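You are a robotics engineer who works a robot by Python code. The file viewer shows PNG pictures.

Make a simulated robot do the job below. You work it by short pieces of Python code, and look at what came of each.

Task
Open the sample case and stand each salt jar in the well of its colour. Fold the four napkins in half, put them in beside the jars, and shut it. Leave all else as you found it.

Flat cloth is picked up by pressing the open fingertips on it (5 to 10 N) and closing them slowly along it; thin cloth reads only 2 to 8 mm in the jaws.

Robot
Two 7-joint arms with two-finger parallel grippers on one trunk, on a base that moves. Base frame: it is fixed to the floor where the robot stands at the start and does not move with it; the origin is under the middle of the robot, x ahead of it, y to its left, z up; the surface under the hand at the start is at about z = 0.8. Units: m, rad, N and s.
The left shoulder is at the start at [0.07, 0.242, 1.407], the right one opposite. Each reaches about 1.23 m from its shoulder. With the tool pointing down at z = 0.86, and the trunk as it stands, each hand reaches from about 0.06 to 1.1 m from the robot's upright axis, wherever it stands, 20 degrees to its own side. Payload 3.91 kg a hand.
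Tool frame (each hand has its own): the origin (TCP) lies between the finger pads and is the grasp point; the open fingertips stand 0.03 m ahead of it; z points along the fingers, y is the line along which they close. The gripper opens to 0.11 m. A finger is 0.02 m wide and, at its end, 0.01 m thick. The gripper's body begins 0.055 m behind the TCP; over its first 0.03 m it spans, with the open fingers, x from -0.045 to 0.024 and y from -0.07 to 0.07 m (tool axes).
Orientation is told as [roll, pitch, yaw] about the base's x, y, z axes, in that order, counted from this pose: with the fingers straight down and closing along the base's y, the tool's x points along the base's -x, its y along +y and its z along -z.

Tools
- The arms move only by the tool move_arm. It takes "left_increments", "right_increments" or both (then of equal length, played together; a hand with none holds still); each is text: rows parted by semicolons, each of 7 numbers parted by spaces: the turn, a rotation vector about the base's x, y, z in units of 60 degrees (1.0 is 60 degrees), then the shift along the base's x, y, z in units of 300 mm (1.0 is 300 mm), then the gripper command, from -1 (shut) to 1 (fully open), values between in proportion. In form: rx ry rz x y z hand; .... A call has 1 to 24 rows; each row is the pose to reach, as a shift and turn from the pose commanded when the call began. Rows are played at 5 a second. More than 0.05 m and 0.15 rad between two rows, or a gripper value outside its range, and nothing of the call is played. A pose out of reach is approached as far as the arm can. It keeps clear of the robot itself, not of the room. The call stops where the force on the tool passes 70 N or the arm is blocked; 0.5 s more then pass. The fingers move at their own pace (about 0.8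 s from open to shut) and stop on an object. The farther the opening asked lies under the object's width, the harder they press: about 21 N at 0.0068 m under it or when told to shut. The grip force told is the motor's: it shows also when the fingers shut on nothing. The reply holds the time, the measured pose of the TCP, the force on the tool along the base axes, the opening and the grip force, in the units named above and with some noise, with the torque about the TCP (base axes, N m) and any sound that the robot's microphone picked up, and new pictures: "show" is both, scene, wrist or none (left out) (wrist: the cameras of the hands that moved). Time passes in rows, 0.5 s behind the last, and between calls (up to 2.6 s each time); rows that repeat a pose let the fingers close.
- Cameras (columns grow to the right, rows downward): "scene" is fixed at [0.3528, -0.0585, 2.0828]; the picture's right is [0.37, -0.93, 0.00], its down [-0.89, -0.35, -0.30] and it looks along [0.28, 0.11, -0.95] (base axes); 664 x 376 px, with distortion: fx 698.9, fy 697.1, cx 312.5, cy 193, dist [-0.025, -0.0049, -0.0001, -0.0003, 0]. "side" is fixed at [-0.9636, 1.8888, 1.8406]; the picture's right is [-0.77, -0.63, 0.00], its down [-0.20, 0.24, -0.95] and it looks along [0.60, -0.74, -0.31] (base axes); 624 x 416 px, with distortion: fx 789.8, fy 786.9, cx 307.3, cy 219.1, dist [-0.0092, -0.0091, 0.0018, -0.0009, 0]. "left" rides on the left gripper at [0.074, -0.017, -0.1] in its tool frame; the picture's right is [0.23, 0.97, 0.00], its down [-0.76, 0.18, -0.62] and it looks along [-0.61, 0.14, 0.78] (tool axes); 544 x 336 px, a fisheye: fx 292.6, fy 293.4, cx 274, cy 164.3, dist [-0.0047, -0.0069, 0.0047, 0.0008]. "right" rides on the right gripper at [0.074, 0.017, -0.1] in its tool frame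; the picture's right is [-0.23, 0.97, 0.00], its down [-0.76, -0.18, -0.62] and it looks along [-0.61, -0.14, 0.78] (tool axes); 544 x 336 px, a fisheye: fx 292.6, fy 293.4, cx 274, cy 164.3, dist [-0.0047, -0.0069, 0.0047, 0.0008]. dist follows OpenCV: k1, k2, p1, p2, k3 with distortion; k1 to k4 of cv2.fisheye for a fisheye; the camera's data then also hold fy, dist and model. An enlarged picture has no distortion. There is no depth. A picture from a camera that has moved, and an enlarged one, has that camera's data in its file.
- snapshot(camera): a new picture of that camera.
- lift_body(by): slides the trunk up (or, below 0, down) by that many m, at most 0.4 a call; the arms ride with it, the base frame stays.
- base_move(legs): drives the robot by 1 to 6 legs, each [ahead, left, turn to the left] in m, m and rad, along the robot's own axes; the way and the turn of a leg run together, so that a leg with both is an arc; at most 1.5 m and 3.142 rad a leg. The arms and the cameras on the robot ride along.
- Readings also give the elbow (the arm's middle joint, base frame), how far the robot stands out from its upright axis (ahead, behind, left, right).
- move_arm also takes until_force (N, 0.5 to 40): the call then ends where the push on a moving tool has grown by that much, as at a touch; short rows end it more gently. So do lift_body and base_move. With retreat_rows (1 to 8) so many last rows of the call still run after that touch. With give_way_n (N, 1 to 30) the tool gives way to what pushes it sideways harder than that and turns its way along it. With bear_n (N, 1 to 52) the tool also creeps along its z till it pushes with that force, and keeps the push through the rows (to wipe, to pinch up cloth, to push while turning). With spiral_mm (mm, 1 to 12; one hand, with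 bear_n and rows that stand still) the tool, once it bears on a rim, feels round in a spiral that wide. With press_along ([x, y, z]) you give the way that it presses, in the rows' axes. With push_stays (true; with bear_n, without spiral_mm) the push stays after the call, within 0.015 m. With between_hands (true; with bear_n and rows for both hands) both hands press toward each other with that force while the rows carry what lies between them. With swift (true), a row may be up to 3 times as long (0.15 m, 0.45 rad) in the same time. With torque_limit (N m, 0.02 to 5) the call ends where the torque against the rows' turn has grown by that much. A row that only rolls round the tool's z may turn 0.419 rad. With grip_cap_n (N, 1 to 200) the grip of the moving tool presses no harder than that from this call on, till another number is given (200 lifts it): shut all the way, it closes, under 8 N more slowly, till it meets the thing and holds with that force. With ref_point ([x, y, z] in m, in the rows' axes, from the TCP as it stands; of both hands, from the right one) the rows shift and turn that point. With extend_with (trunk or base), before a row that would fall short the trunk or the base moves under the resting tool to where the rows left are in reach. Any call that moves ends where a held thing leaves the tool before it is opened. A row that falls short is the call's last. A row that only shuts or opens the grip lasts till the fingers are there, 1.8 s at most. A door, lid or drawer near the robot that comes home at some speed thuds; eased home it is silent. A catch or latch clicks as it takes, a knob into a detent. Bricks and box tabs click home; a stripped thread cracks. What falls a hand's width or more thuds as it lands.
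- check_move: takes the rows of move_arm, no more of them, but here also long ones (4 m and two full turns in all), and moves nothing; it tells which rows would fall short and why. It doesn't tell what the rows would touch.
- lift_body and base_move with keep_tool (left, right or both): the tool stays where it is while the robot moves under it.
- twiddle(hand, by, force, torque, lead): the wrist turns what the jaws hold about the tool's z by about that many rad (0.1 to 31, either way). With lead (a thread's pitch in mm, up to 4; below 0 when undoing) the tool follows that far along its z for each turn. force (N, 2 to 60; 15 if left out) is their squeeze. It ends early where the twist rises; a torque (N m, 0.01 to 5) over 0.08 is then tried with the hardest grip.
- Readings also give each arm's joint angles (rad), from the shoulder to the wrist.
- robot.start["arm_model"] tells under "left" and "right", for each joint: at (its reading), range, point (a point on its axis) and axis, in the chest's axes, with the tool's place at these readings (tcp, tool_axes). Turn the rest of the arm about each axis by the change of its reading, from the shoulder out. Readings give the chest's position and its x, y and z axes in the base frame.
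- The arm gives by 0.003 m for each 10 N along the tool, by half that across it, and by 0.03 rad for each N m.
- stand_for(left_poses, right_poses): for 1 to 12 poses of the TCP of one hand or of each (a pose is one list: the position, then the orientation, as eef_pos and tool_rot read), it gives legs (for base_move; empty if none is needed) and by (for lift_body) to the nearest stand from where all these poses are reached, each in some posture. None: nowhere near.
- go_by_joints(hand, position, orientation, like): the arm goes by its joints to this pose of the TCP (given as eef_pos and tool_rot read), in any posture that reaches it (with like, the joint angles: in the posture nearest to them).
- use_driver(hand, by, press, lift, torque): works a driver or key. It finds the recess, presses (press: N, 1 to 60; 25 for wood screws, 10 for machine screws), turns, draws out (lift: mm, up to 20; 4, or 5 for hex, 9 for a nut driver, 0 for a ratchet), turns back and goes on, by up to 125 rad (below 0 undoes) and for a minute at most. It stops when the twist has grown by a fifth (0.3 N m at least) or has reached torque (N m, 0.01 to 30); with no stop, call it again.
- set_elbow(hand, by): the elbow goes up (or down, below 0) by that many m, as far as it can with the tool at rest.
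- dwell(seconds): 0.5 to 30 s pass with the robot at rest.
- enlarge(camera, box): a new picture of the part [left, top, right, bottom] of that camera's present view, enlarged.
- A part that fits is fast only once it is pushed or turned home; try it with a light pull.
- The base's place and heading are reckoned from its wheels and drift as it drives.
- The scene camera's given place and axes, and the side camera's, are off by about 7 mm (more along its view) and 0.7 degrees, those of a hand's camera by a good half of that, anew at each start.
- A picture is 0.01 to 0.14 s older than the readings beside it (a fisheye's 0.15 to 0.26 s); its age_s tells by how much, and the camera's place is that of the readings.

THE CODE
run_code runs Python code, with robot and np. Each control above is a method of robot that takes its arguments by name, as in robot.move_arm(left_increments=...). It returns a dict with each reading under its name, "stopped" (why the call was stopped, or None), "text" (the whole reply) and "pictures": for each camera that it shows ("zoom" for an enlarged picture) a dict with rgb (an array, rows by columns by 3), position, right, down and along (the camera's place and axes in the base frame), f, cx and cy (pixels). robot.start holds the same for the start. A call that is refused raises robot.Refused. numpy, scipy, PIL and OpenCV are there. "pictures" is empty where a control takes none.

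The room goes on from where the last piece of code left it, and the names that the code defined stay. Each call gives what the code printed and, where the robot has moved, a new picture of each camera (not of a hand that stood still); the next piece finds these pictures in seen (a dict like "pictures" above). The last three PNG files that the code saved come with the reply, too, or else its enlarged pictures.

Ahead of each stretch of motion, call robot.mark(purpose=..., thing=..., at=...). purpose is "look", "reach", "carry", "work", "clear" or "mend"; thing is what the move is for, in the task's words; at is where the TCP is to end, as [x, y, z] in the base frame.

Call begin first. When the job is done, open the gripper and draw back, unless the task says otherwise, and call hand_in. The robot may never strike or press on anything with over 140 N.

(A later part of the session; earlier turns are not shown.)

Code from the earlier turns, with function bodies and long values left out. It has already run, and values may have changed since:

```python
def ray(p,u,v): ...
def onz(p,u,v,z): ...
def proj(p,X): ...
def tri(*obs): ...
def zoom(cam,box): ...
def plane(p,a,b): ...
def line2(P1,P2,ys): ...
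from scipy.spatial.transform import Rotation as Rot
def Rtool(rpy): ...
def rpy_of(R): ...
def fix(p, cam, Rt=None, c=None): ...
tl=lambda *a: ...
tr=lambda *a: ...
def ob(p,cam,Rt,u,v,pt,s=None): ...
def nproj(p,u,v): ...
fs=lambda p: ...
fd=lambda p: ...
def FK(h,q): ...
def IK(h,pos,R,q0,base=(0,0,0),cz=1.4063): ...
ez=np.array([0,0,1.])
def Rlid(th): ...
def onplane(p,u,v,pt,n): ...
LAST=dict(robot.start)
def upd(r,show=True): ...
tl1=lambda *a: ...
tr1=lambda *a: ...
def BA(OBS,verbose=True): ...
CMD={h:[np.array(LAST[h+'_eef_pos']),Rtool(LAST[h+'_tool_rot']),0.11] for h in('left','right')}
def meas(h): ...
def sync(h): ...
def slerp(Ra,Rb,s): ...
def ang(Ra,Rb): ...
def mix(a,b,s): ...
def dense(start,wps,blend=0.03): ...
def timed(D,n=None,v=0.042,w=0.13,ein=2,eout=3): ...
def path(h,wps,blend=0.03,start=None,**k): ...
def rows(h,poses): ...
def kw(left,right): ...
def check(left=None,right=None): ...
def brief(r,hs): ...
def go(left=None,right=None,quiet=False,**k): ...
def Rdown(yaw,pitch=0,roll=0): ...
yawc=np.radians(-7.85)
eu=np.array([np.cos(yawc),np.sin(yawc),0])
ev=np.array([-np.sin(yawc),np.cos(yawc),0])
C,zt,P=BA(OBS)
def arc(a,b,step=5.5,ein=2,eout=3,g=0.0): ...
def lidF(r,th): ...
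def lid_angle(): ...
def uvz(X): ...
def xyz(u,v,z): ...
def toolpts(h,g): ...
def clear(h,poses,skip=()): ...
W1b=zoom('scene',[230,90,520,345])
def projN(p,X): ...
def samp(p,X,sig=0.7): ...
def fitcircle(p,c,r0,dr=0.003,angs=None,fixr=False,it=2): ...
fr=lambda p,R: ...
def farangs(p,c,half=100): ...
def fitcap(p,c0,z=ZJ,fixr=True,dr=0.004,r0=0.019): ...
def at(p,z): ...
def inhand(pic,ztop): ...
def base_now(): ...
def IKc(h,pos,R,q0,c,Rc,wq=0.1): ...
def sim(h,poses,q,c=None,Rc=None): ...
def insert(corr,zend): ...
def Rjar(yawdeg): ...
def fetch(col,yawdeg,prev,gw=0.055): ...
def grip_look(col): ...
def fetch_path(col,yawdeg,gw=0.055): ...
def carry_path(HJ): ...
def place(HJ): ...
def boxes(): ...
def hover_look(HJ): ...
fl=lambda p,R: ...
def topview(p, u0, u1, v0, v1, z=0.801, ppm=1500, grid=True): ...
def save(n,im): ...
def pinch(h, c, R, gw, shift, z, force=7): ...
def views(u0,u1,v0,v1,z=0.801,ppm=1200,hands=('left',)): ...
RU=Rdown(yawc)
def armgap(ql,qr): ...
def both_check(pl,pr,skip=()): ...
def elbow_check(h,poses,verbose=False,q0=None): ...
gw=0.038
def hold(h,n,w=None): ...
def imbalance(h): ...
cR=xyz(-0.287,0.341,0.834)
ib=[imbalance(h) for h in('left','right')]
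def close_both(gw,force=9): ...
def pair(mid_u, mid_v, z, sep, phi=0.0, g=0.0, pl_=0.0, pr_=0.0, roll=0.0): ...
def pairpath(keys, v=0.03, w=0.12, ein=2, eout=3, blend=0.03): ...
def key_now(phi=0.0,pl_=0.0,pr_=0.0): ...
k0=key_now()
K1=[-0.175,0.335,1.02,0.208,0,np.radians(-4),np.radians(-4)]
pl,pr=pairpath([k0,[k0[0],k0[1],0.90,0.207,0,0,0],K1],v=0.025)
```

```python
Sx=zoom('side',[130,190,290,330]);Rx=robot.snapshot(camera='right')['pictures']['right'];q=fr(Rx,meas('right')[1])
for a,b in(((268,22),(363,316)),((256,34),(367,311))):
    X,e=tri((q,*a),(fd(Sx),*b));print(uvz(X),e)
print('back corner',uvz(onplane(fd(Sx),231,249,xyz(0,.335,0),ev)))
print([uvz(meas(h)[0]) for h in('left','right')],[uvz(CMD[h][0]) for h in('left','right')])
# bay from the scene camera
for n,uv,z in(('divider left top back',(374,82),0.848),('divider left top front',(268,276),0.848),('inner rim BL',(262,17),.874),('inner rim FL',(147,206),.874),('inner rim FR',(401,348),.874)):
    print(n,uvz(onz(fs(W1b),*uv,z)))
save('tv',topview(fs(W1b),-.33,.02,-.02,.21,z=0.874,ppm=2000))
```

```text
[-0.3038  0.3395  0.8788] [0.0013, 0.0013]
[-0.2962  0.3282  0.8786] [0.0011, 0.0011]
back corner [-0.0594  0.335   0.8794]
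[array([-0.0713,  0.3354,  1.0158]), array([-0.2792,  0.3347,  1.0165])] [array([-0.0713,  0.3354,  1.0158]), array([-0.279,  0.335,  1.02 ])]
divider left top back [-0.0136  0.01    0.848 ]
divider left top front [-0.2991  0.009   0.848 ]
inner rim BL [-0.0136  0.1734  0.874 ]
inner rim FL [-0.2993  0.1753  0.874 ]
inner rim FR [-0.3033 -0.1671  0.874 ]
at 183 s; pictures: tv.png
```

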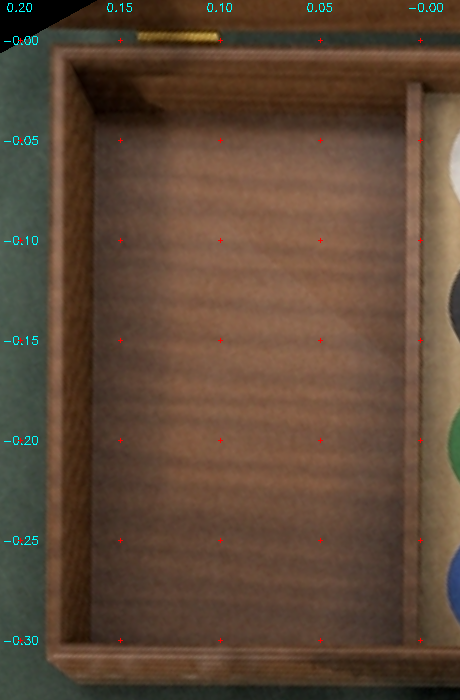

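```python
PLp,PRp=np.radians(-7),np.radians(-4)
def lay_keys(um,sep,zf,vend=0.048):
    # zf: height of what it is laid on
    o=zf+0.03
    return [[um,v,z,sep,0,PLp,PRp] for v,z in((0.163,o+0.118),(0.132,o+0.098),(0.098,o+0.068),(0.069,o+0.038),(vend+0.005,o+0.017),(vend,o+0.008))]
um=-0.158;sep=0.208
LK=lay_keys(um,sep,0.81)
k0=key_now(0,np.radians(-4),np.radians(-4))
pl,pr=pairpath([k0,[um,0.25,1.03,sep,0,PLp,PRp],[um,0.165,1.03,sep,0,PLp,PRp],LK[0]],v=0.03,blend=0.02,eout=2)
pl2,pr2=pairpath(LK,v=0.016,ein=1,eout=3,blend=0.015)
both_check(pl+pl2,pr+pr2);print(len(pl),len(pl2));check((pl+pl2)[:24],(pr+pr2)[:24])
elbow_check('right',pr+pr2,True)
```

```text
left {'lid': (0.021, 21, [-0.045, -0.07, -0.055]), 'table': (0.017, 21, [0.01, -0.0, 0.03]), 'caseL': (0.045, 11, [0.01, 0.011, 0.03]), 'caseB': (0.028, 15, [-0.01, -0.0, 0.03])}
right {'table': (0.017, 21, [0.01, -0.0, 0.03]), 'caseL': (0.045, 11, [0.01, 0.011, 0.03]), 'caseF': (0.027, 20, [0.01, -0.02, -0.025])}
left {'err': 0.0, 'elb_vmin': 0.521, 'elb_zmin': 1.088, 'j4': 1.47, 'j4max': 1.97, 'j6min': -1.68, 'j7': 1.34, 'forearm_lid': 0.049, 'case': 0.108, 'table': 0.182, 'shelf': 0.107}
right {'err': 0.0, 'elb_vmin': -0.419, 'elb_zmin': 1.14, 'j4': 2.2, 'j4max': 2.36, 'j6min': -1.76, 'j7': 1.77, 'forearm_lid': 0.17, 'case': 0.109, 'table': 0.183, 'shelf': 0.231}
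arm gap 0.053 end 0.053
10 12
22 22 every row is in reach
right {'err': 0.0, 'elb_vmin': -0.419, 'elb_zmin': 1.14, 'j4': 2.2, 'j4max': 2.36, 'j6min': -1.76, 'j7': 1.77, 'forearm_lid': 0.17, 'case': 0.109, 'table': 0.183, 'shelf': 0.231}
[[-0.28  0.33  1.02 -0.22 -0.16  1.14  1.02  0.38 -1.51  2.21  1.   -1.76
   1.77]
 [-0.27  0.3   1.02 -0.22 -0.19  1.15  1.03  0.42 -1.5   2.23  1.01 -1.75
   1.76]
 [-0.27  0.28  1.03 -0.23 -0.22  1.16  1.03  0.48 -1.49  2.26  1.02 -1.74
   1.73]
 [-0.26  0.25  1.03 -0.24 -0.25  1.16  1.03  0.55 -1.48  2.29  1.02 -1.72
   1.7 ]
 [-0.26  0.22  1.03 -0.25 -0.28  1.17  1.03  0.61 -1.48  2.32  1.03 -1.71
   1.67]
 [-0.26  0.19  1.03 -0.27 -0.31  1.18  1.03  0.68 -1.48  2.35  1.03 -1.69
   1.64]
 [-0.26  0.17  1.02 -0.29 -0.33  1.19  1.02  0.73 -1.49  2.36  1.   -1.65
   1.6 ]
 [-0.26  0.16  0.99 -0.3  -0.34  1.17  0.99  0.73 -1.51  2.33  0.95 -1.62
   1.59]
 [-0.26  0.16  0.97 -0.3  -0.34  1.17  0.96  0.73 -1.53  2.31  0.92 -1.59
   1.57]
 [-0.26  0.16  0.96 -0.31 -0.34  1.16  0.96  0.73 -1.54  2.3   0.91 -1.58
   1.57]
 [-0.26  0.16  0.95 -0.31 -0.34  1.16  0.95  0.75 -1.55  2.3   0.9  -1.57
   1.56]
 [-0.26  0.14  0.94 -0.32 -0.36  1.17  0.94  0.78 -1.55  2.3   0.88 -1.55
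   1.54]
 [-0.26  0.13  0.93 -0.33 -0.37  1.17  0.93  0.81 -1.56  2.29  0.87 -1.52
   1.52]
 [-0.26  0.12  0.92 -0.34 -0.38  1.17  0.92  0.83 -1.57  2.29  0.86 -1.5
   1.5 ]
 [-0.26  0.11  0.91 -0.35 -0.39  1.17  0.91  0.85 -1.58  2.28  0.84 -1.47
   1.49]
 [-0.26  0.09  0.9  -0.36 -0.39  1.17  0.9   0.87 -1.58  2.27  0.83 -1.45
   1.47]
 [-0.26  0.08  0.89 -0.37 -0.4   1.18  0.89  0.89 -1.59  2.26  0.82 -1.42
   1.45]
 [-0.26  0.07  0.88 -0.38 -0.41  1.18  0.88  0.91 -1.6   2.25  0.8  -1.39
   1.43]
 [-0.26  0.06  0.87 -0.38 -0.41  1.18  0.87  0.93 -1.61  2.23  0.79 -1.37
   1.42]
 [-0.26  0.05  0.86 -0.39 -0.42  1.18  0.86  0.94 -1.61  2.22  0.78 -1.35
   1.41]
 [-0.26  0.05  0.85 -0.39 -0.42  1.18  0.85  0.94 -1.62  2.21  0.77 -1.33
   1.4 ]
 [-0.26  0.05  0.85 -0.39 -0.42  1.18  0.85  0.94 -1.62  2.2   0.77 -1.33
   1.4 ]]
at 183 s; pictures: scene, side
```

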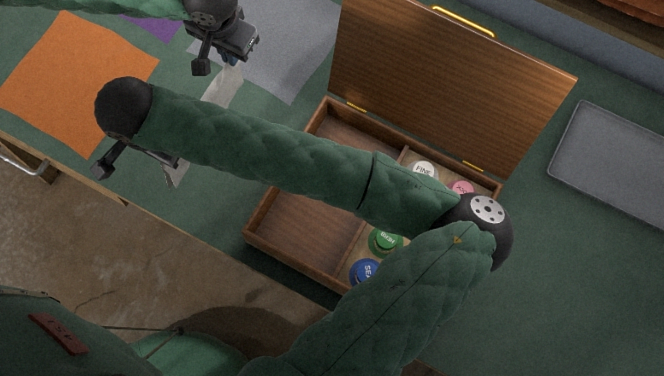

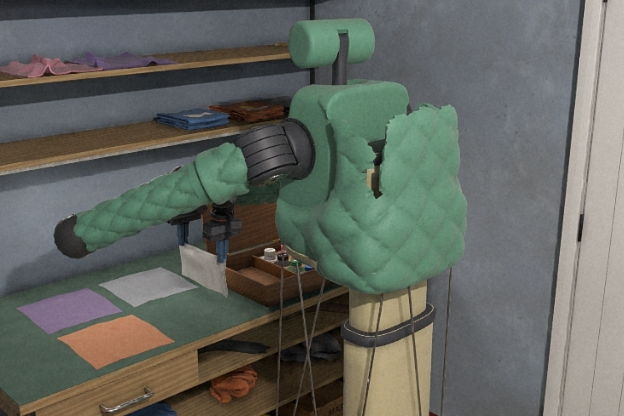

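```python
robot.mark(purpose='carry',thing='white napkin',at=pl2[-1][0].tolist())
r=go(pl+pl2,pr+pr2)
save('c',zoom('side',[190,200,330,310])['rgb'])
save('s',zoom('scene',[230,90,430,300])['rgb'])
```

```text
t 188.6 stopped: None
  left pos [0.8343, 0.0067, 0.8483] rot [0.0, -0.119, -0.136] F [-0.2, -0.3, 0.4] T [0.0, -0.04, 0.0] w 0.0023 gf 11.1 
    q [0.941, 0.148, -1.484, 1.511, 0.826, -1.487, 1.34] elbow [0.722, 0.506, 1.091]
  right pos [0.6282, 0.0348, 0.8447] rot [-0.002, -0.07, -0.14] F [0.1, -0.2, 0.6] T [0.02, 0.01, 0.0] w 0.002 gf 21.1 
    q [0.834, 0.937, -1.611, 2.22, 0.747, -1.347, 1.417] elbow [0.434, -0.41, 1.171]
  > left joints allow a turn about the tool's z of: [4.538, -2.269]
  > right joints allow a turn about the tool's z of: [2.967, -4.887]
  > stops so far: 1
at 189 s; pictures: scene, right, left, side, c.png, s.png
```

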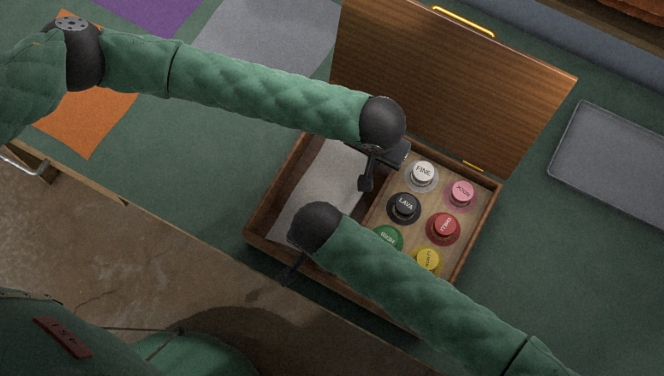

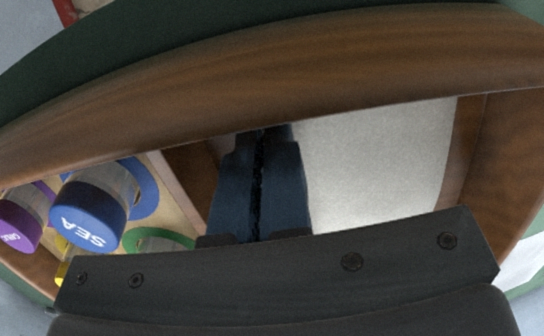

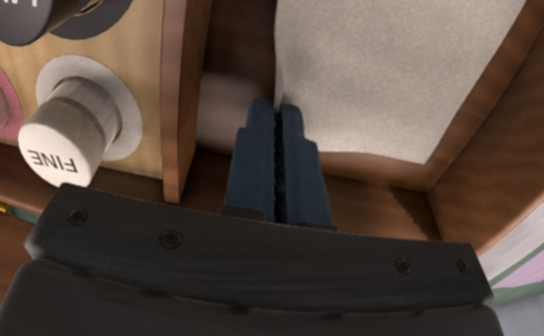

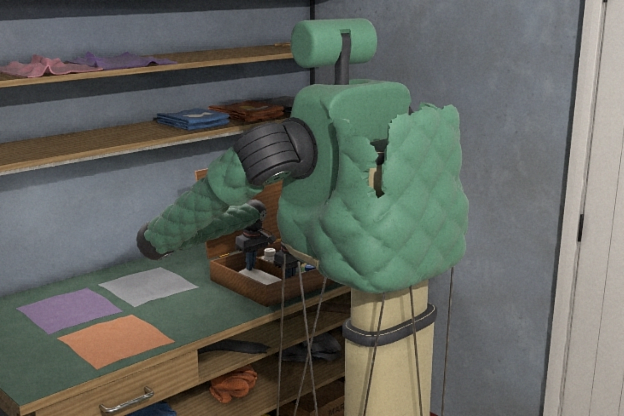

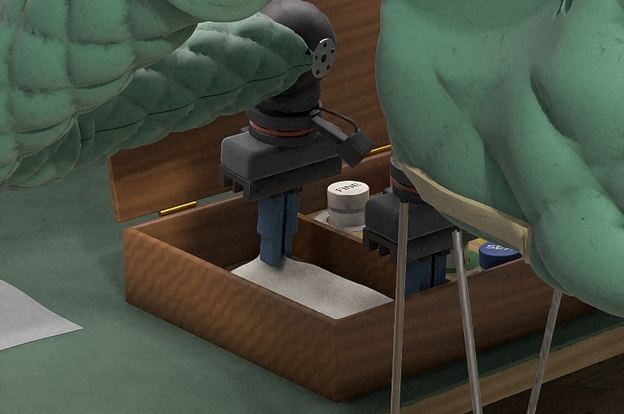

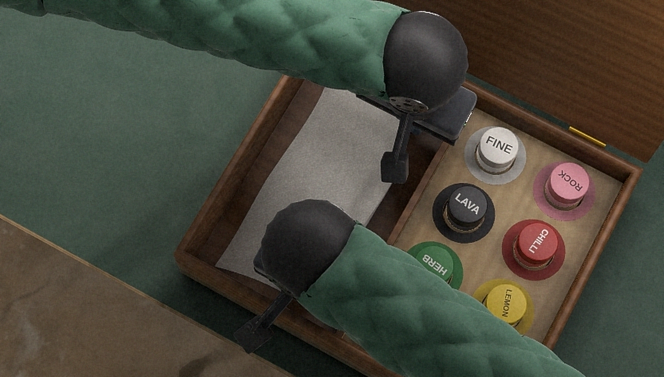

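```python
sync('left');sync('right')
Sn=zoom('side',[0,255,215,385])
T=topview(fd(Sn),-.35,.26,.2,.83,ppm=1400);save('tv',T)
def edge_cross(q,a,b,z=0.801):
    s=np.linspace(0,1,121);X=np.array([xyz(*(np.array(a)+(np.array(b)-np.array(a))*t),z) for t in s]);S=samp(q,X)
    g=np.linalg.norm(S[4:]-S[:-4],axis=1);t=s[2+np.nanargmax(g)];return np.array(a)+(np.array(b)-np.array(a))*t
NAP={}
for n in 'gop':
    c4=[uvz(P['T'+n+str(i)])[:2] for i in(1,2,3,4)]
    d={}
    for nm,(i,j),ax in(('back',(0,1),0),('right',(1,2),1),('front',(2,3),0),('left',(3,0),1)):
        m=(c4[i]+c4[j])/2;e=np.eye(2)[ax]*0.016;d[nm]=edge_cross(fd(Sn),m-e,m+e)
    NAP[n]=d;print(n,{k:v.round(4).tolist() for k,v in d.items()},np.linalg.norm(d['back']-d['front']).round(4),np.linalg.norm(d['left']-d['right']).round(4))
```

```text
g {'back': [0.2291, 0.3693], 'right': [0.0969, 0.242], 'front': [-0.0206, 0.3756], 'left': [0.098, 0.4952]} 0.2498 0.2532
o {'back': [-0.0556, 0.6568], 'right': [-0.1913, 0.5305], 'front': [-0.3099, 0.6628], 'left': [-0.1872, 0.7832]} 0.2543 0.2528
p {'back': [0.2293, 0.6579], 'right': [0.0994, 0.5312], 'front': [-0.0204, 0.6636], 'left': [0.0973, 0.7844]} 0.2498 0.2533
at 189 s; pictures: tv.png
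```

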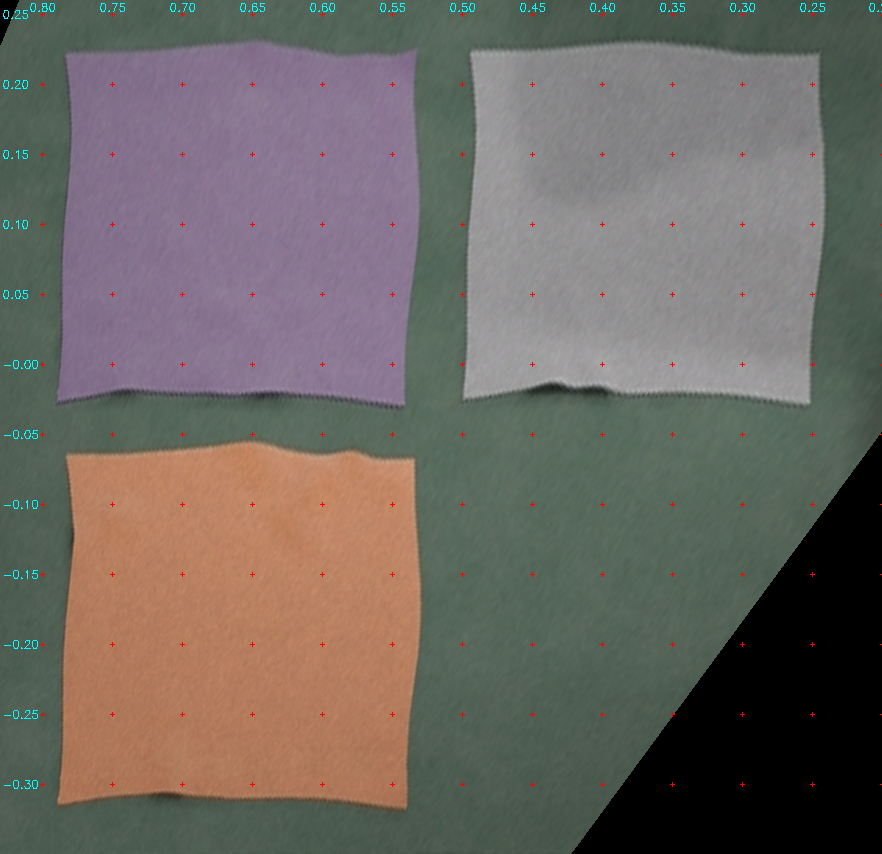

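```python
def pinch_key(n,mode,z=0.835,pl_=0.0,pr_=0.0,inset=0.018):
    a,b=(NAP[n]['back'],NAP[n]['front']) if mode=='U' else (NAP[n]['left'],NAP[n]['right'])
    m=(a+b)/2;d=a-b;return [m[0],m[1],z,np.linalg.norm(d)-2*inset,np.arctan2(d[1],d[0]),pl_,pr_]
def withz(k,z): k=list(k);k[2]=z;return k
def setg(ps,g): return [[p,R,g] for p,R,_ in ps]
def approach_keys(k0,kp):
    ks=[k0,withz(k0,0.935)]
    ks.append([k0[0]-0.005,0.30,0.95,k0[3],kp[4]*0.15,k0[5]*.5,k0[6]*.5])
    ks+=[withz(kp,0.93),kp];return ks
k0=key_now(0,PLp,PRp)
for n,mode,prr in(('g','U',0),('g','U',-20),('o','U',0),('o','V',0),('p','V',0),('p','U',-20)):
    kp=pinch_key(n,mode,pr_=np.radians(prr));print('----',n,mode,prr,np.round(kp,3))
    pl,pr=pairpath(approach_keys(k0,kp),v=0.046,w=0.14,blend=0.04)
    both_check(pl[2:],pr[2:],skip=('table',));
    if len(pl)>24: pl=pl[1::2];pr=pr[1::2]
    check(pl,pr)
```

```text
---- g U 0 [ 0.104  0.372  0.835  0.214 -0.025  0.     0.   ]
left {'lid': (0.036, 0, [-0.045, 0.07, -0.055]), 'caseL': (0.039, 3, [0.01, -0.011, 0.03]), 'caseB': (0.041, 0, [-0.01, 0.011, 0.03])}
right {'caseL': (0.039, 2, [0.01, 0.011, 0.03]), 'caseF': (0.041, 0, [0.01, -0.011, 0.03])}
left {'err': 0.0, 'elb_vmin': 0.546, 'elb_zmin': 1.122, 'j4': 0.91, 'j4max': 1.85, 'j6min': -1.59, 'j7': 1.35, 'forearm_lid': 0.063, 'case': 0.182, 'table': 0.17, 'shelf': 0.066}
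right {'err': 0.0, 'elb_vmin': -0.42, 'elb_zmin': 1.114, 'j4': 1.36, 'j4max': 2.32, 'j6min': -1.66, 'j7': 1.67, 'forearm_lid': 0.044, 'case': 0.118, 'table': 0.17, 'shelf': 0.132}
arm gap -0.006 end -0.006
18 18 every row is in reach
---- g U -20 [ 0.104  0.372  0.835  0.214 -0.025  0.    -0.349]
left {'lid': (0.036, 0, [-0.045, 0.07, -0.055]), 'caseL': (0.039, 3, [0.01, -0.011, 0.03]), 'caseB': (0.041, 0, [-0.01, 0.011, 0.03])}
right {'caseL': (0.039, 2, [0.01, 0.011, 0.03]), 'caseF': (0.041, 0, [0.01, -0.011, 0.03])}
left {'err': 0.0, 'elb_vmin': 0.546, 'elb_zmin': 1.122, 'j4': 0.91, 'j4max': 1.85, 'j6min': -1.59, 'j7': 1.35, 'forearm_lid': 0.063, 'case': 0.182, 'table': 0.17, 'shelf': 0.066}
right {'err': 0.0, 'elb_vmin': -0.42, 'elb_zmin': 1.114, 'j4': 1.5, 'j4max': 2.32, 'j6min': -1.67, 'j7': 1.67, 'forearm_lid': 0.082, 'case': 0.111, 'table': 0.159, 'shelf': 0.177}
arm gap 0.031 end 0.031
18 18 every row is in reach
---- o U 0 [-0.183  0.66   0.835  0.218 -0.024  0.     0.   ]
left {'lid': (0.036, 0, [-0.045, 0.07, -0.055]), 'caseL': (0.038, 2, [0.01, 0.011, 0.03]), 'caseB': (0.041, 0, [-0.01, 0.011, 0.03])}
right {'caseL': (0.038, 2, [0.01, 0.011, 0.03]), 'caseF': (0.041, 0, [0.01, -0.011, 0.03])}
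left {'err': 0.0, 'elb_vmin': 0.547, 'elb_zmin': 1.123, 'j4': 1.61, 'j4max': 1.91, 'j6min': -1.59, 'j7': 1.35, 'forearm_lid': 0.064, 'case': 0.183, 'table': 0.17, 'shelf': 0.145}
right {'err': 0.0, 'elb_vmin': -0.42, 'elb_zmin': 1.063, 'j4': 1.34, 'j4max': 2.32, 'j6min': -1.71, 'j7': 1.76, 'forearm_lid': 0.17, 'case': 0.099, 'table': 0.17, 'shelf': 0.266}
arm gap 0.019 end 0.023
20 20 every row is in reach
---- o V 0 [-0.189  0.657  0.835  0.217  1.554  0.     0.   ]
left {'lid': (0.03, 4, [-0.045, -0.07, -0.055]), 'caseL': (0.037, 2, [0.01, 0.011, 0.03]), 'caseB': (0.042, 0, [-0.01, -0.011, 0.03])}
right {'caseL': (0.039, 3, [0.01, -0.0, 0.03]), 'caseF': (0.042, 0, [0.01, 0.011, 0.03])}
left {'err': 0.0, 'elb_vmin': 0.551, 'elb_zmin': 1.122, 'j4': 1.62, 'j4max': 2.0, 'j6min': -1.6, 'j7': 2.15, 'forearm_lid': 0.064, 'case': 0.184, 'table': 0.17, 'shelf': 0.147}
right {'err': 0.0, 'elb_vmin': -0.42, 'elb_zmin': 1.132, 'j4': 1.45, 'j4max': 2.32, 'j6min': -1.62, 'j7': 1.46, 'forearm_lid': 0.131, 'case': 0.157, 'table': 0.17, 'shelf': 0.171}
arm gap 0.053 end 0.066
22 22 every row is in reach
---- p V 0 [0.098 0.658 0.835 0.217 1.579 0.    0.   ]
left {'lid': (0.03, 4, [-0.045, -0.07, -0.055]), 'caseL': (0.037, 2, [0.01, 0.011, 0.03]), 'caseB': (0.042, 0, [-0.01, -0.011, 0.03])}
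right {'caseL': (0.039, 3, [0.01, -0.0, 0.03]), 'caseF': (0.042, 0, [0.01, 0.011, 0.03])}
left {'err': 0.0, 'elb_vmin': 0.55, 'elb_zmin': 1.122, 'j4': 1.17, 'j4max': 1.87, 'j6min': -1.6, 'j7': 1.87, 'forearm_lid': 0.064, 'case': 0.184, 'table': 0.17, 'shelf': 0.092}
right {'err': 0.0, 'elb_vmin': -0.42, 'elb_zmin': 1.135, 'j4': 0.55, 'j4max': 2.32, 'j6min': -1.61, 'j7': 1.45, 'forearm_lid': 0.063, 'case': 0.174, 'table': 0.17, 'shelf': 0.08}
arm gap 0.053 end 0.067
23 23 every row is in reach
---- p U -20 [ 0.104  0.661  0.835  0.214 -0.023  0.    -0.349]
left {'lid': (0.037, 0, [-0.045, 0.07, -0.055]), 'caseL': (0.037, 2, [0.01, 0.011, 0.03]), 'caseB': (0.043, 0, [-0.01, 0.011, 0.03])}
right {'caseL': (0.037, 2, [0.01, 0.011, 0.03]), 'caseF': (0.042, 0, [0.01, -0.011, 0.03])}
left {'err': 0.0, 'elb_vmin': 0.551, 'elb_zmin': 1.123, 'j4': 0.84, 'j4max': 1.85, 'j6min': -1.59, 'j7': 1.35, 'forearm_lid': 0.064, 'case': 0.185, 'table': 0.17, 'shelf': 0.063}
right {'err': 0.0, 'elb_vmin': -0.417, 'elb_zmin': 1.11, 'j4': 0.82, 'j4max': 2.32, 'j6min': -1.67, 'j7': 1.68, 'forearm_lid': 0.139, 'case': 0.146, 'table': 0.159, 'shelf': 0.173}
arm gap -0.03 end -0.018
21 21 every row is in reach
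at 189 s; pictures: scene, side
```

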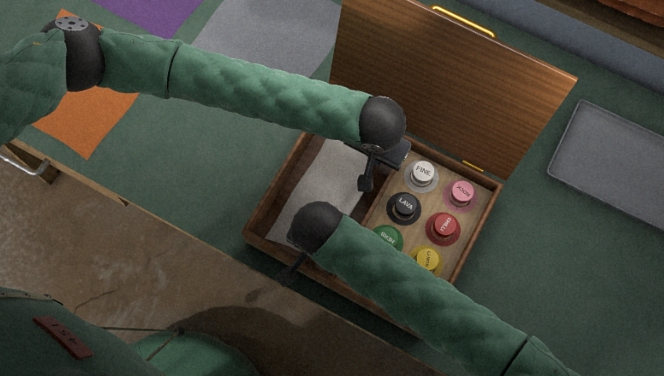

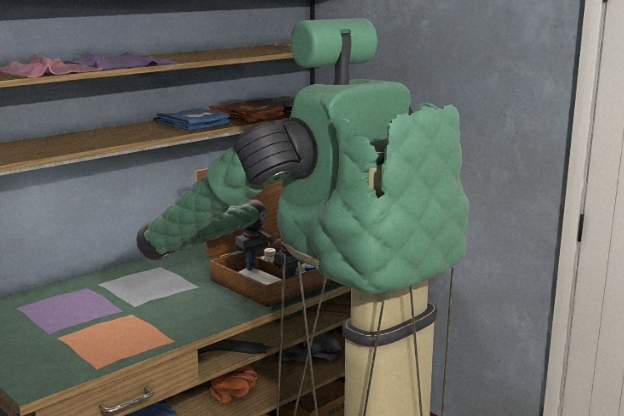

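```python
def release_and_reach(kp,mid=None,gw=0.038,zstop=None):
    k0=key_now(0,PLp,PRp)
    up=withz(k0,0.875+k0[2]-0.848);up[1]-=0.006
    ks=[k0,up,withz(up,0.94),[k0[0]-0.005,0.30,0.95,k0[3],kp[4]*0.15,k0[5]*.5,k0[6]*.5]]+(mid or [])+[withz(kp,0.925),kp if zstop is None else withz(kp,zstop)]
    pl,pr=pairpath(ks,v=0.047,w=0.14,blend=0.04,ein=2,eout=2)
    gs=[0.022]*3+[gw]*(len(pl)-3)
    pl=[[CMD['left'][0],CMD['left'][1],0.022]]+[[p[0],p[1],g] for p,g in zip(pl,gs)]
    pr=[[CMD['right'][0],CMD['right'][1],0.022]]+[[p[0],p[1],g] for p,g in zip(pr,gs)]
    return pl,pr
kp=pinch_key('o','V',z=0.836)
pl,pr=release_and_reach(kp);print(len(pl))
a,b,g=both_check(pl,pr,skip=('table',))
assert g>0.03 and b['elb_vmin']>-0.49
robot.mark(purpose='clear',thing='white napkin',at=pl[4][0].tolist())
r=go(pl[:5],pr[:5],quiet=True) if len(pl)>24 else None
if r is not None: assert not r['stopped'];pl=pl[5:];pr=pr[5:]
robot.mark(purpose='reach',thing='orange napkin',at=pl[-1][0].tolist())
r=go(pl,pr)
save('c',zoom('side',[30,220,330,385])['rgb'])
save('s',zoom('scene',[230,90,430,300])['rgb'])
```

```text
23
left {'lid': (0.021, 0, [-0.045, -0.07, -0.055]), 'caseL': (0.039, 5, [0.01, 0.03, 0.03]), 'caseB': (0.029, 2, [-0.01, 0.011, 0.03])}
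right {'caseL': (0.041, 6, [0.01, 0.019, 0.03]), 'caseF': (0.026, 0, [0.024, 0.07, -0.055])}
left {'err': 0.0, 'elb_vmin': 0.519, 'elb_zmin': 1.092, 'j4': 1.48, 'j4max': 1.99, 'j6min': -1.61, 'j7': 2.15, 'forearm_lid': 0.049, 'case': 0.108, 'table': 0.171, 'shelf': 0.147}
right {'err': 0.0, 'elb_vmin': -0.433, 'elb_zmin': 1.133, 'j4': 1.46, 'j4max': 2.32, 'j6min': -1.62, 'j7': 1.46, 'forearm_lid': 0.132, 'case': 0.105, 'table': 0.171, 'shelf': 0.173}
arm gap 0.053 end 0.066
t 194.7 stopped: None
  left pos [0.8004, 0.7346, 0.8358] rot [-0.002, -0.005, 1.417] F [0.3, 0.1, -0.2] T [-0.02, 0.04, 0.0] w 0.0383 gf 0.0 
    q [0.546, 1.3, -1.141, 1.897, 1.11, -1.124, 2.182] elbow [0.446, 1.01, 1.263]
  right pos [0.7676, 0.52, 0.8355] rot [-0.002, 0.002, 1.414] F [0.0, -0.2, 0.0] T [0.03, 0.0, 0.0] w 0.038 gf 0.1 
    q [1.096, -0.038, -1.791, 1.501, 1.091, -1.358, 0.113] elbow [0.704, 0.033, 1.153]
  > left joints allow a turn about the tool's z of: [5.236, -0.873]
  > right joints allow a turn about the tool's z of: [3.316, -3.142]
  > stops so far: 1
at 195 s; pictures: scene, right, left, side, c.png, s.png
```

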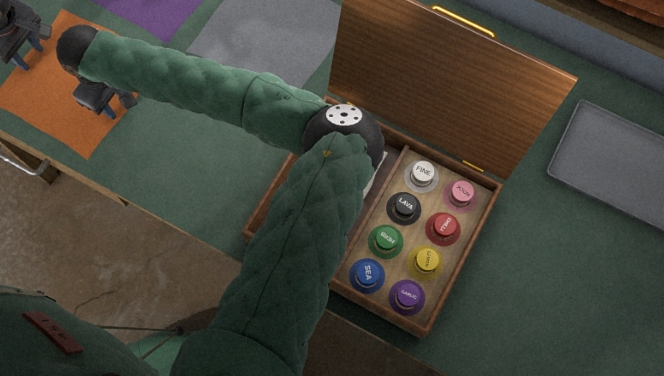

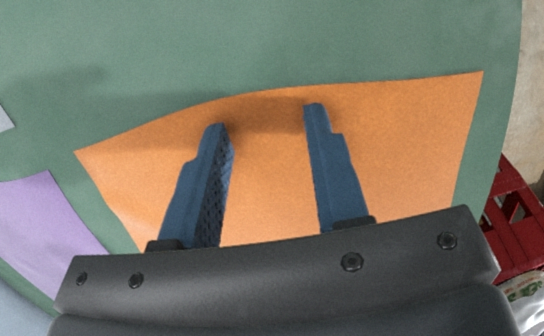

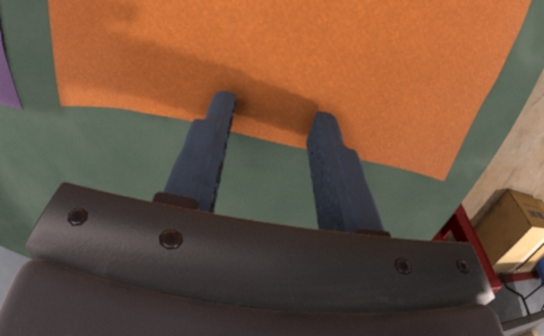

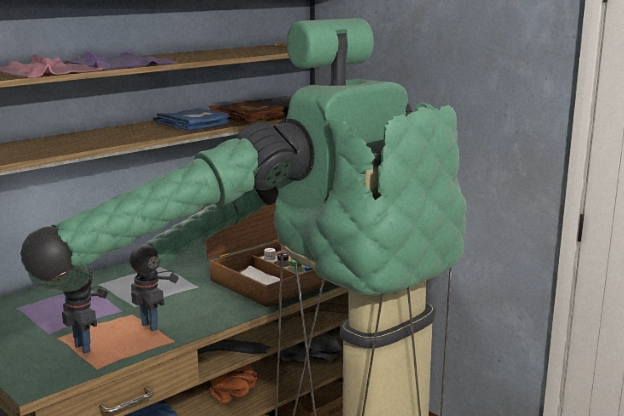

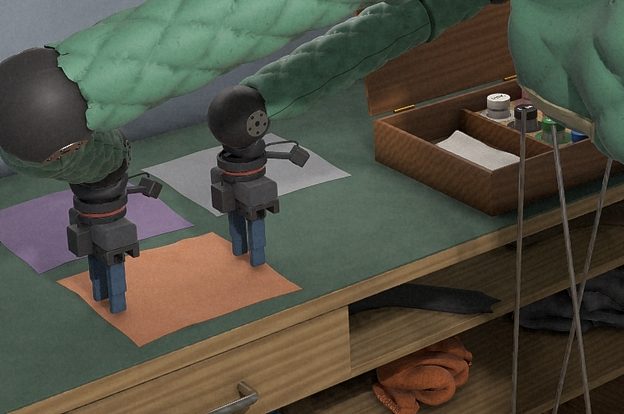

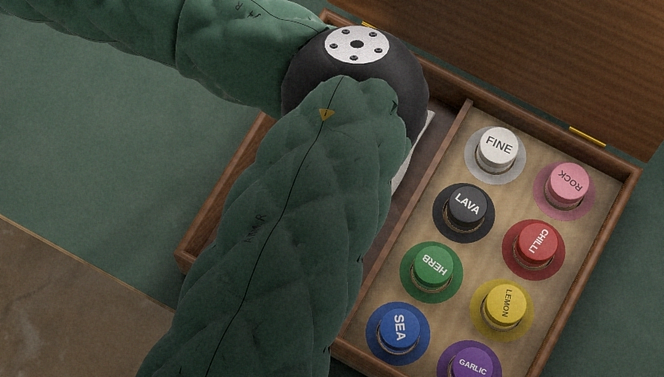

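```python
for h,cs in(('right',((75,151),(483,71))),('left',((61,105),(446,180)))):
    q=fix(seen[h],h,meas(h)[1]);C2=[uvz(onz(q,*c,0.801)) for c in cs];print(h,'corners',C2,'mid',(C2[0]+C2[1])/2,'tcp',uvz(meas(h)[0]))
def press_and_pinch(name,gw=0.038):
    robot.mark(purpose='work',thing=name+' napkin',at=(meas('left')[0]-0.005*ez).tolist())
    r=go(hold('left',6),hold('right',6),bear_n=9,quiet=True);assert not r['stopped']
    ib=[imbalance(h) for h in('left','right')];print('imbalance',ib,[LAST[h+'_eef_pos'][2] for h in('left','right')])
    if max(abs(x[0]) for x in ib)>0.62:
        ps={}
        for h,(i,F) in zip(('left','right'),ib):
            p,R,g=CMD[h]
            # turn about the tool's x so that the lighter tip comes down
            R2=R@Rot.from_rotvec([-0.010*i if abs(i)>0.4 else 0,0,0]).as_matrix();ps[h]=[[p,R2,g]]*4
        r=go(ps['left'],ps['right'],bear_n=9,quiet=True)
        ib=[imbalance(h) for h in('left','right')];print('imbalance',ib)
        if max(abs(x[0]) for x in ib)>0.7: return None
    ws=list(np.linspace(gw,0.014,int(round((gw-0.014)/0.004))+1))[1:]+[0.0]
    r=go(*[[[CMD[h][0],CMD[h][1],w] for w in ws] for h in('left','right')],bear_n=9)
    save('a',np.hstack([zoom(h,[150,10,390,200])['rgb'] for h in('left','right')]))
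    return r
r=press_and_pinch('orange')
save('c',zoom('side',[45,290,185,375])['rgb'])
```

```text
right corners [array([-0.0661,  0.5302,  0.801 ]), array([-0.3128,  0.5364,  0.801 ])] mid [-0.1895  0.5333  0.801 ] tcp [-0.1903  0.5476  0.8355]
left corners [array([-0.0628,  0.7793,  0.801 ]), array([-0.3127,  0.7853,  0.801 ])] mid [-0.1877  0.7823  0.801 ] tcp [-0.1871  0.7646  0.8358]
imbalance [(0.29, 10.0), (0.11, 10.3)] [0.8309, 0.8311]
t 203.7 stopped: None
  left pos [0.8009, 0.7351, 0.8309] rot [0.0, -0.002, 1.417] F [-0.1, 0.2, 8.9] T [0.05, 0.0, -0.01] w 0.0053 gf 2.2 
    q [0.541, 1.293, -1.14, 1.885, 1.114, -1.119, 2.173] elbow [0.447, 1.008, 1.26]
  right pos [0.7677, 0.5213, 0.8312] rot [-0.005, -0.002, 1.412] F [1.3, 1.1, 8.7] T [0.0, -0.03, 0.0] w 0.002 gf 20.8 
    q [1.087, -0.042, -1.791, 1.491, 1.08, -1.351, 0.112] elbow [0.702, 0.035, 1.149]
  > left joints allow a turn about the tool's z of: [5.236, -0.873]
  > right joints allow a turn about the tool's z of: [3.316, -3.142]
  > stops so far: 1
at 204 s; pictures: scene, right, left, side, a.png, c.png
```

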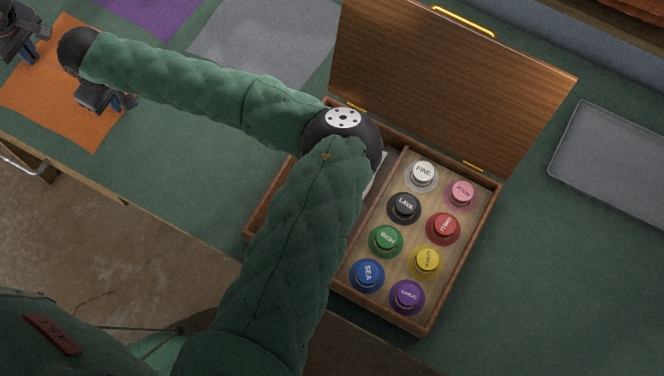

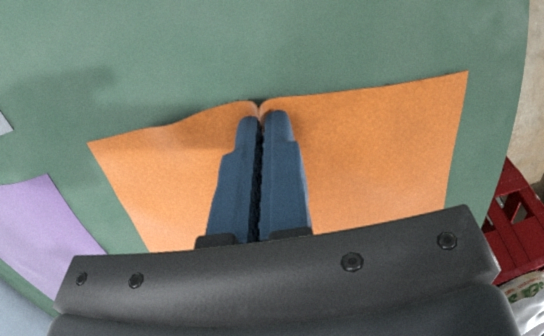

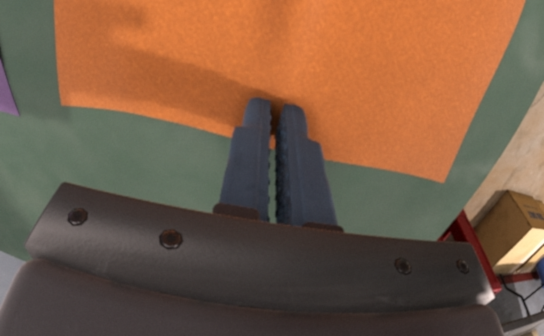

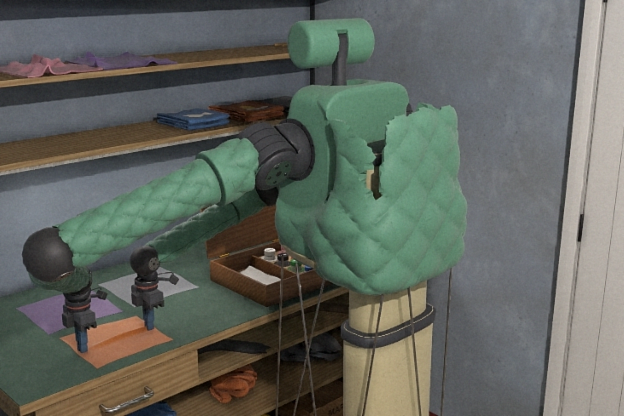

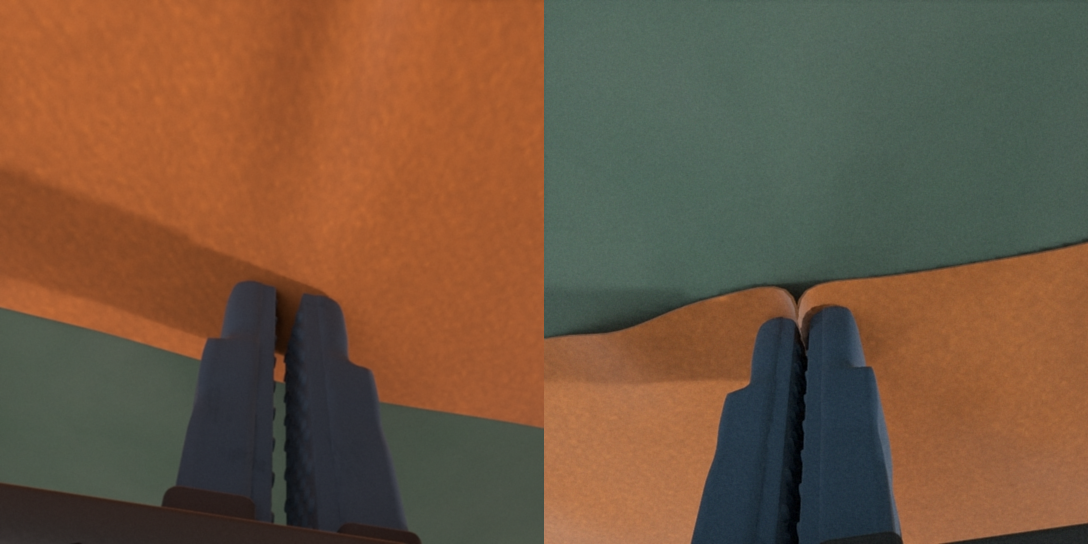

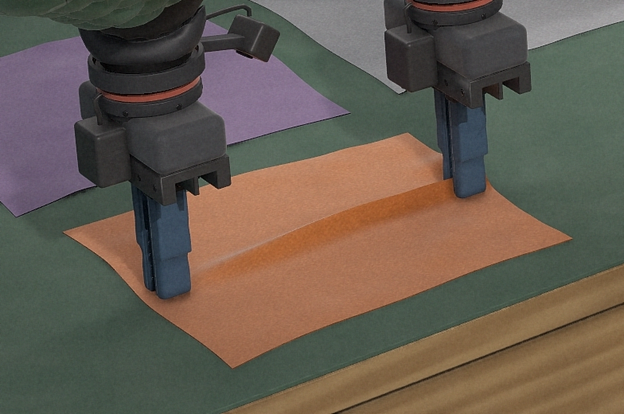

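```python
print(r['text'])
Lx=robot.snapshot(camera='left')['pictures']['left'];Rx=robot.snapshot(camera='right')['pictures']['right'];Sx=zoom('side',[45,290,185,375])
save('tv',np.hstack([topview(q,-.34,-.04,.50,.81,ppm=1400) for q in(fl(Lx,meas('left')[1]),fd(Sx),fr(Rx,meas('right')[1]))]))
save('b',zoom('left',[225,60,325,150])['rgb'])
print([uvz(meas(h)[0]) for h in('left','right')],[CMD[h][2] for h in('left','right')])
```

```text
t: 203.7
left_eef_pos: [0.8009, 0.7351, 0.8309]
left_tool_rot: [0.0, -0.002, 1.417]
left_force: [-0.1, 0.2, 8.9]
left_mean force: [-0.15, 0.33, 8.95]
left_ft_torque: [0.05, 0.0, -0.01]
left_grip_width: 0.0053
left_grip_force: 2.2
left_joint angles: [0.541, 1.293, -1.14, 1.885, 1.114, -1.119, 2.173]
left_elbow: [0.447, 1.008, 1.26]
right_eef_pos: [0.7677, 0.5213, 0.8312]
right_tool_rot: [-0.005, -0.002, 1.412]
right_force: [1.3, 1.1, 8.7]
right_mean force: [0.83, 0.28, 8.92]
right_ft_torque: [0.0, -0.03, 0.0]
right_grip_width: 0.002
right_grip_force: 20.8
right_joint angles: [1.087, -0.042, -1.791, 1.491, 1.08, -1.351, 0.112]
right_elbow: [0.702, 0.035, 1.149]
left joints allow a turn about the tool's z of: [5.236, -0.873]
right joints allow a turn about the tool's z of: [3.316, -3.142]
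trunk travel left (down, up): [-0.852, 0.088]
robot x, y, heading: [0.1854, 0.2812, -0.118]
stands out: [0.65, 0.27, 0.85, 0.31]
chest position: [0.1944, 0.2865, 1.4061]
chest axes: [[0.9931, -0.1167, -0.0068], [0.1167, 0.9932, -0.005], [0.0073, 0.0041, 1.0]]
stops so far: 1
[array([-0.1867,  0.7652,  0.8309]), array([-0.1904,  0.5489,  0.8312])] [0.0, 0.0]
at 204 s; pictures: tv.png, b.png
```

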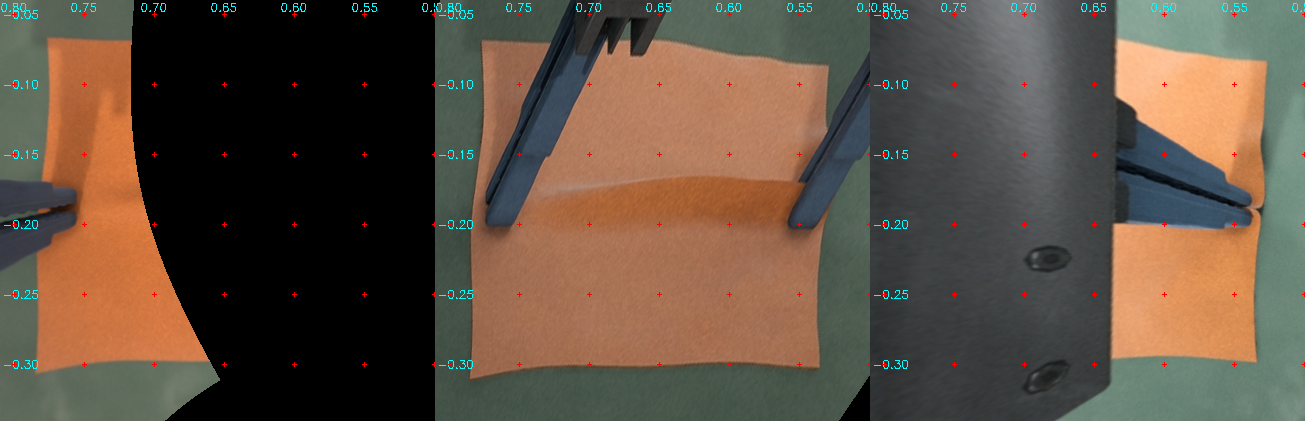

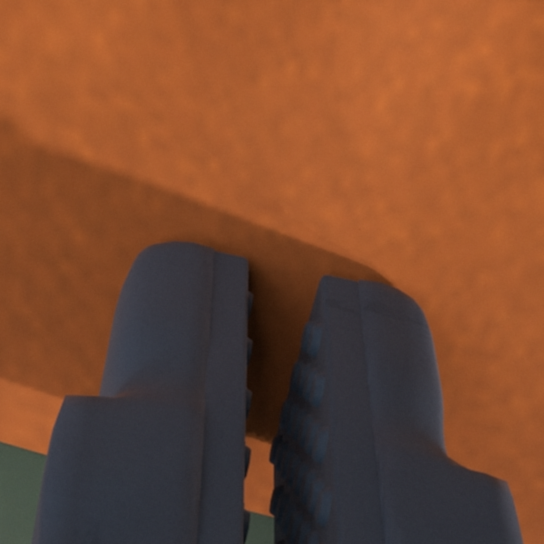

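```python
p,R,_=CMD['left'];gw2=0.05
c=xyz(-0.187,0.760,0.838)
robot.mark(purpose='mend',thing='orange napkin',at=at(c,0.831).tolist())
r=go([[at(p,0.841),R,0.005],[at(c,0.843),R,0.03],[at(c,0.841),R,gw2],[at(c,0.836),R,gw2]],quiet=True);sync('left')
r=go(hold('left',6),bear_n=10,quiet=True)
print('imbalance',imbalance('left'))
save('b',zoom('left',[150,10,390,200])['rgb'])
ws=[0.046,0.042,0.038,0.034,0.030,0.026]
r=go([[CMD['left'][0],CMD['left'][1],w] for w in ws],bear_n=10)
save('a',zoom('left',[150,10,390,200])['rgb'])
save('c',zoom('side',[45,290,185,375])['rgb'])
```

```text
imbalance (-0.27, 9.8)
t 208.9 stopped: None
  left pos [0.8001, 0.7297, 0.8308] rot [-0.002, -0.005, 1.419] F [0.1, 0.2, 11.3] T [0.01, 0.01, 0.0] w 0.0261 gf 3.2 
    q [0.536, 1.286, -1.134, 1.89, 1.103, -1.127, 2.187] elbow [0.448, 1.007, 1.257]
  > left joints allow a turn about the tool's z of: [5.236, -0.873]
  > stops so far: 1
at 209 s; pictures: scene, left, side, b.png, a.png, c.png
```

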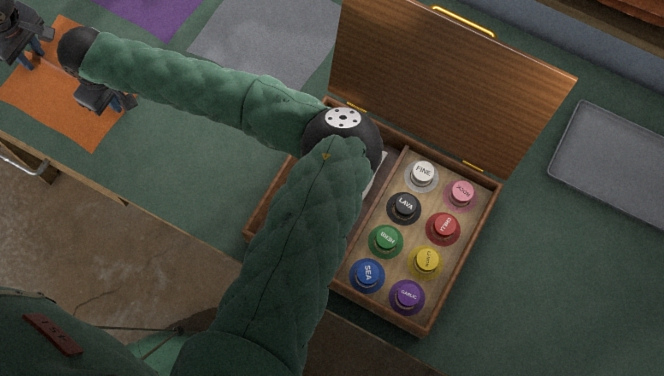

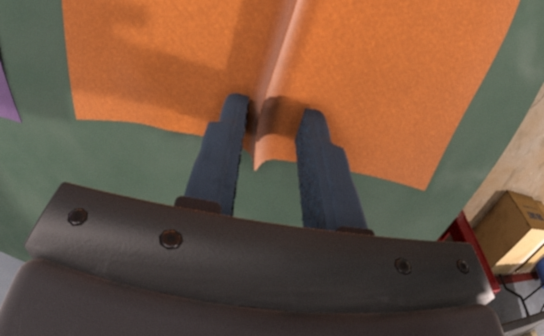

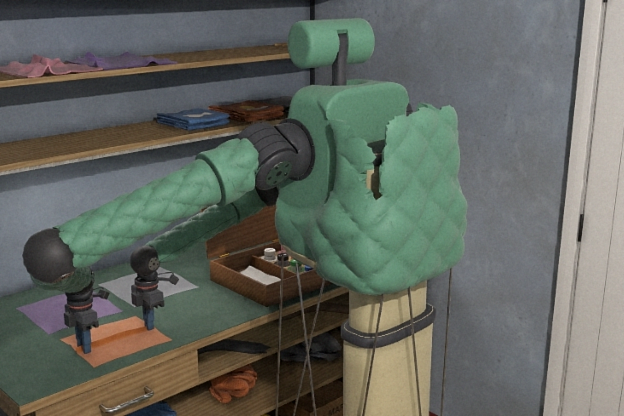

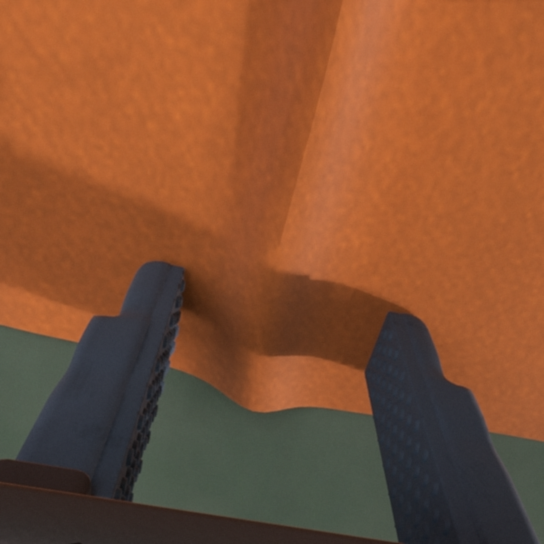

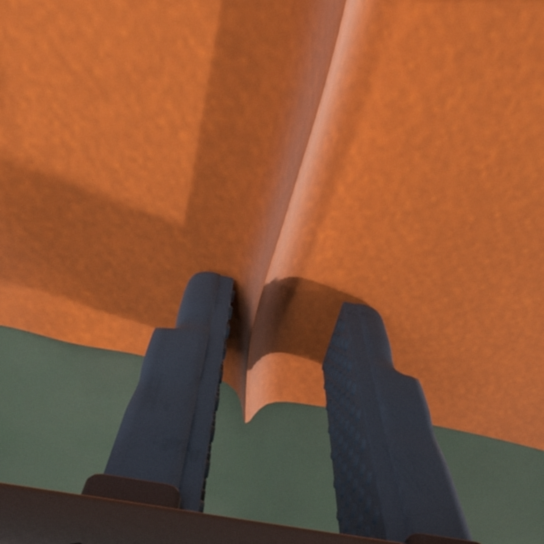

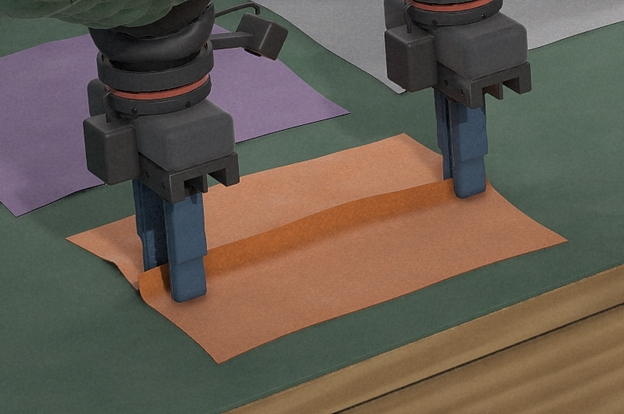

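```python
robot.mark(purpose='work',thing='orange napkin',at=LAST['left_eef_pos'])
r=go([[CMD['left'][0],CMD['left'][1],w] for w in (0.020,0.014,0.0,0.0)],bear_n=7)
save('a',np.hstack([zoom(h,[150,10,390,200])['rgb'] for h in('left','right')]))
save('c',zoom('side',[45,290,185,375])['rgb'])
```

```text
t 215.1 stopped: None
  left pos [0.8005, 0.7299, 0.8309] rot [-0.002, -0.005, 1.417] F [1.0, 0.1, 6.7] T [0.0, -0.03, -0.01] w 0.005 gf 5.4 
    q [0.534, 1.286, -1.133, 1.89, 1.101, -1.127, 2.185] elbow [0.448, 1.007, 1.257]
  > left joints allow a turn about the tool's z of: [5.236, -0.873]
  > stops so far: 1
at 215 s; pictures: scene, left, side, a.png, c.png
```

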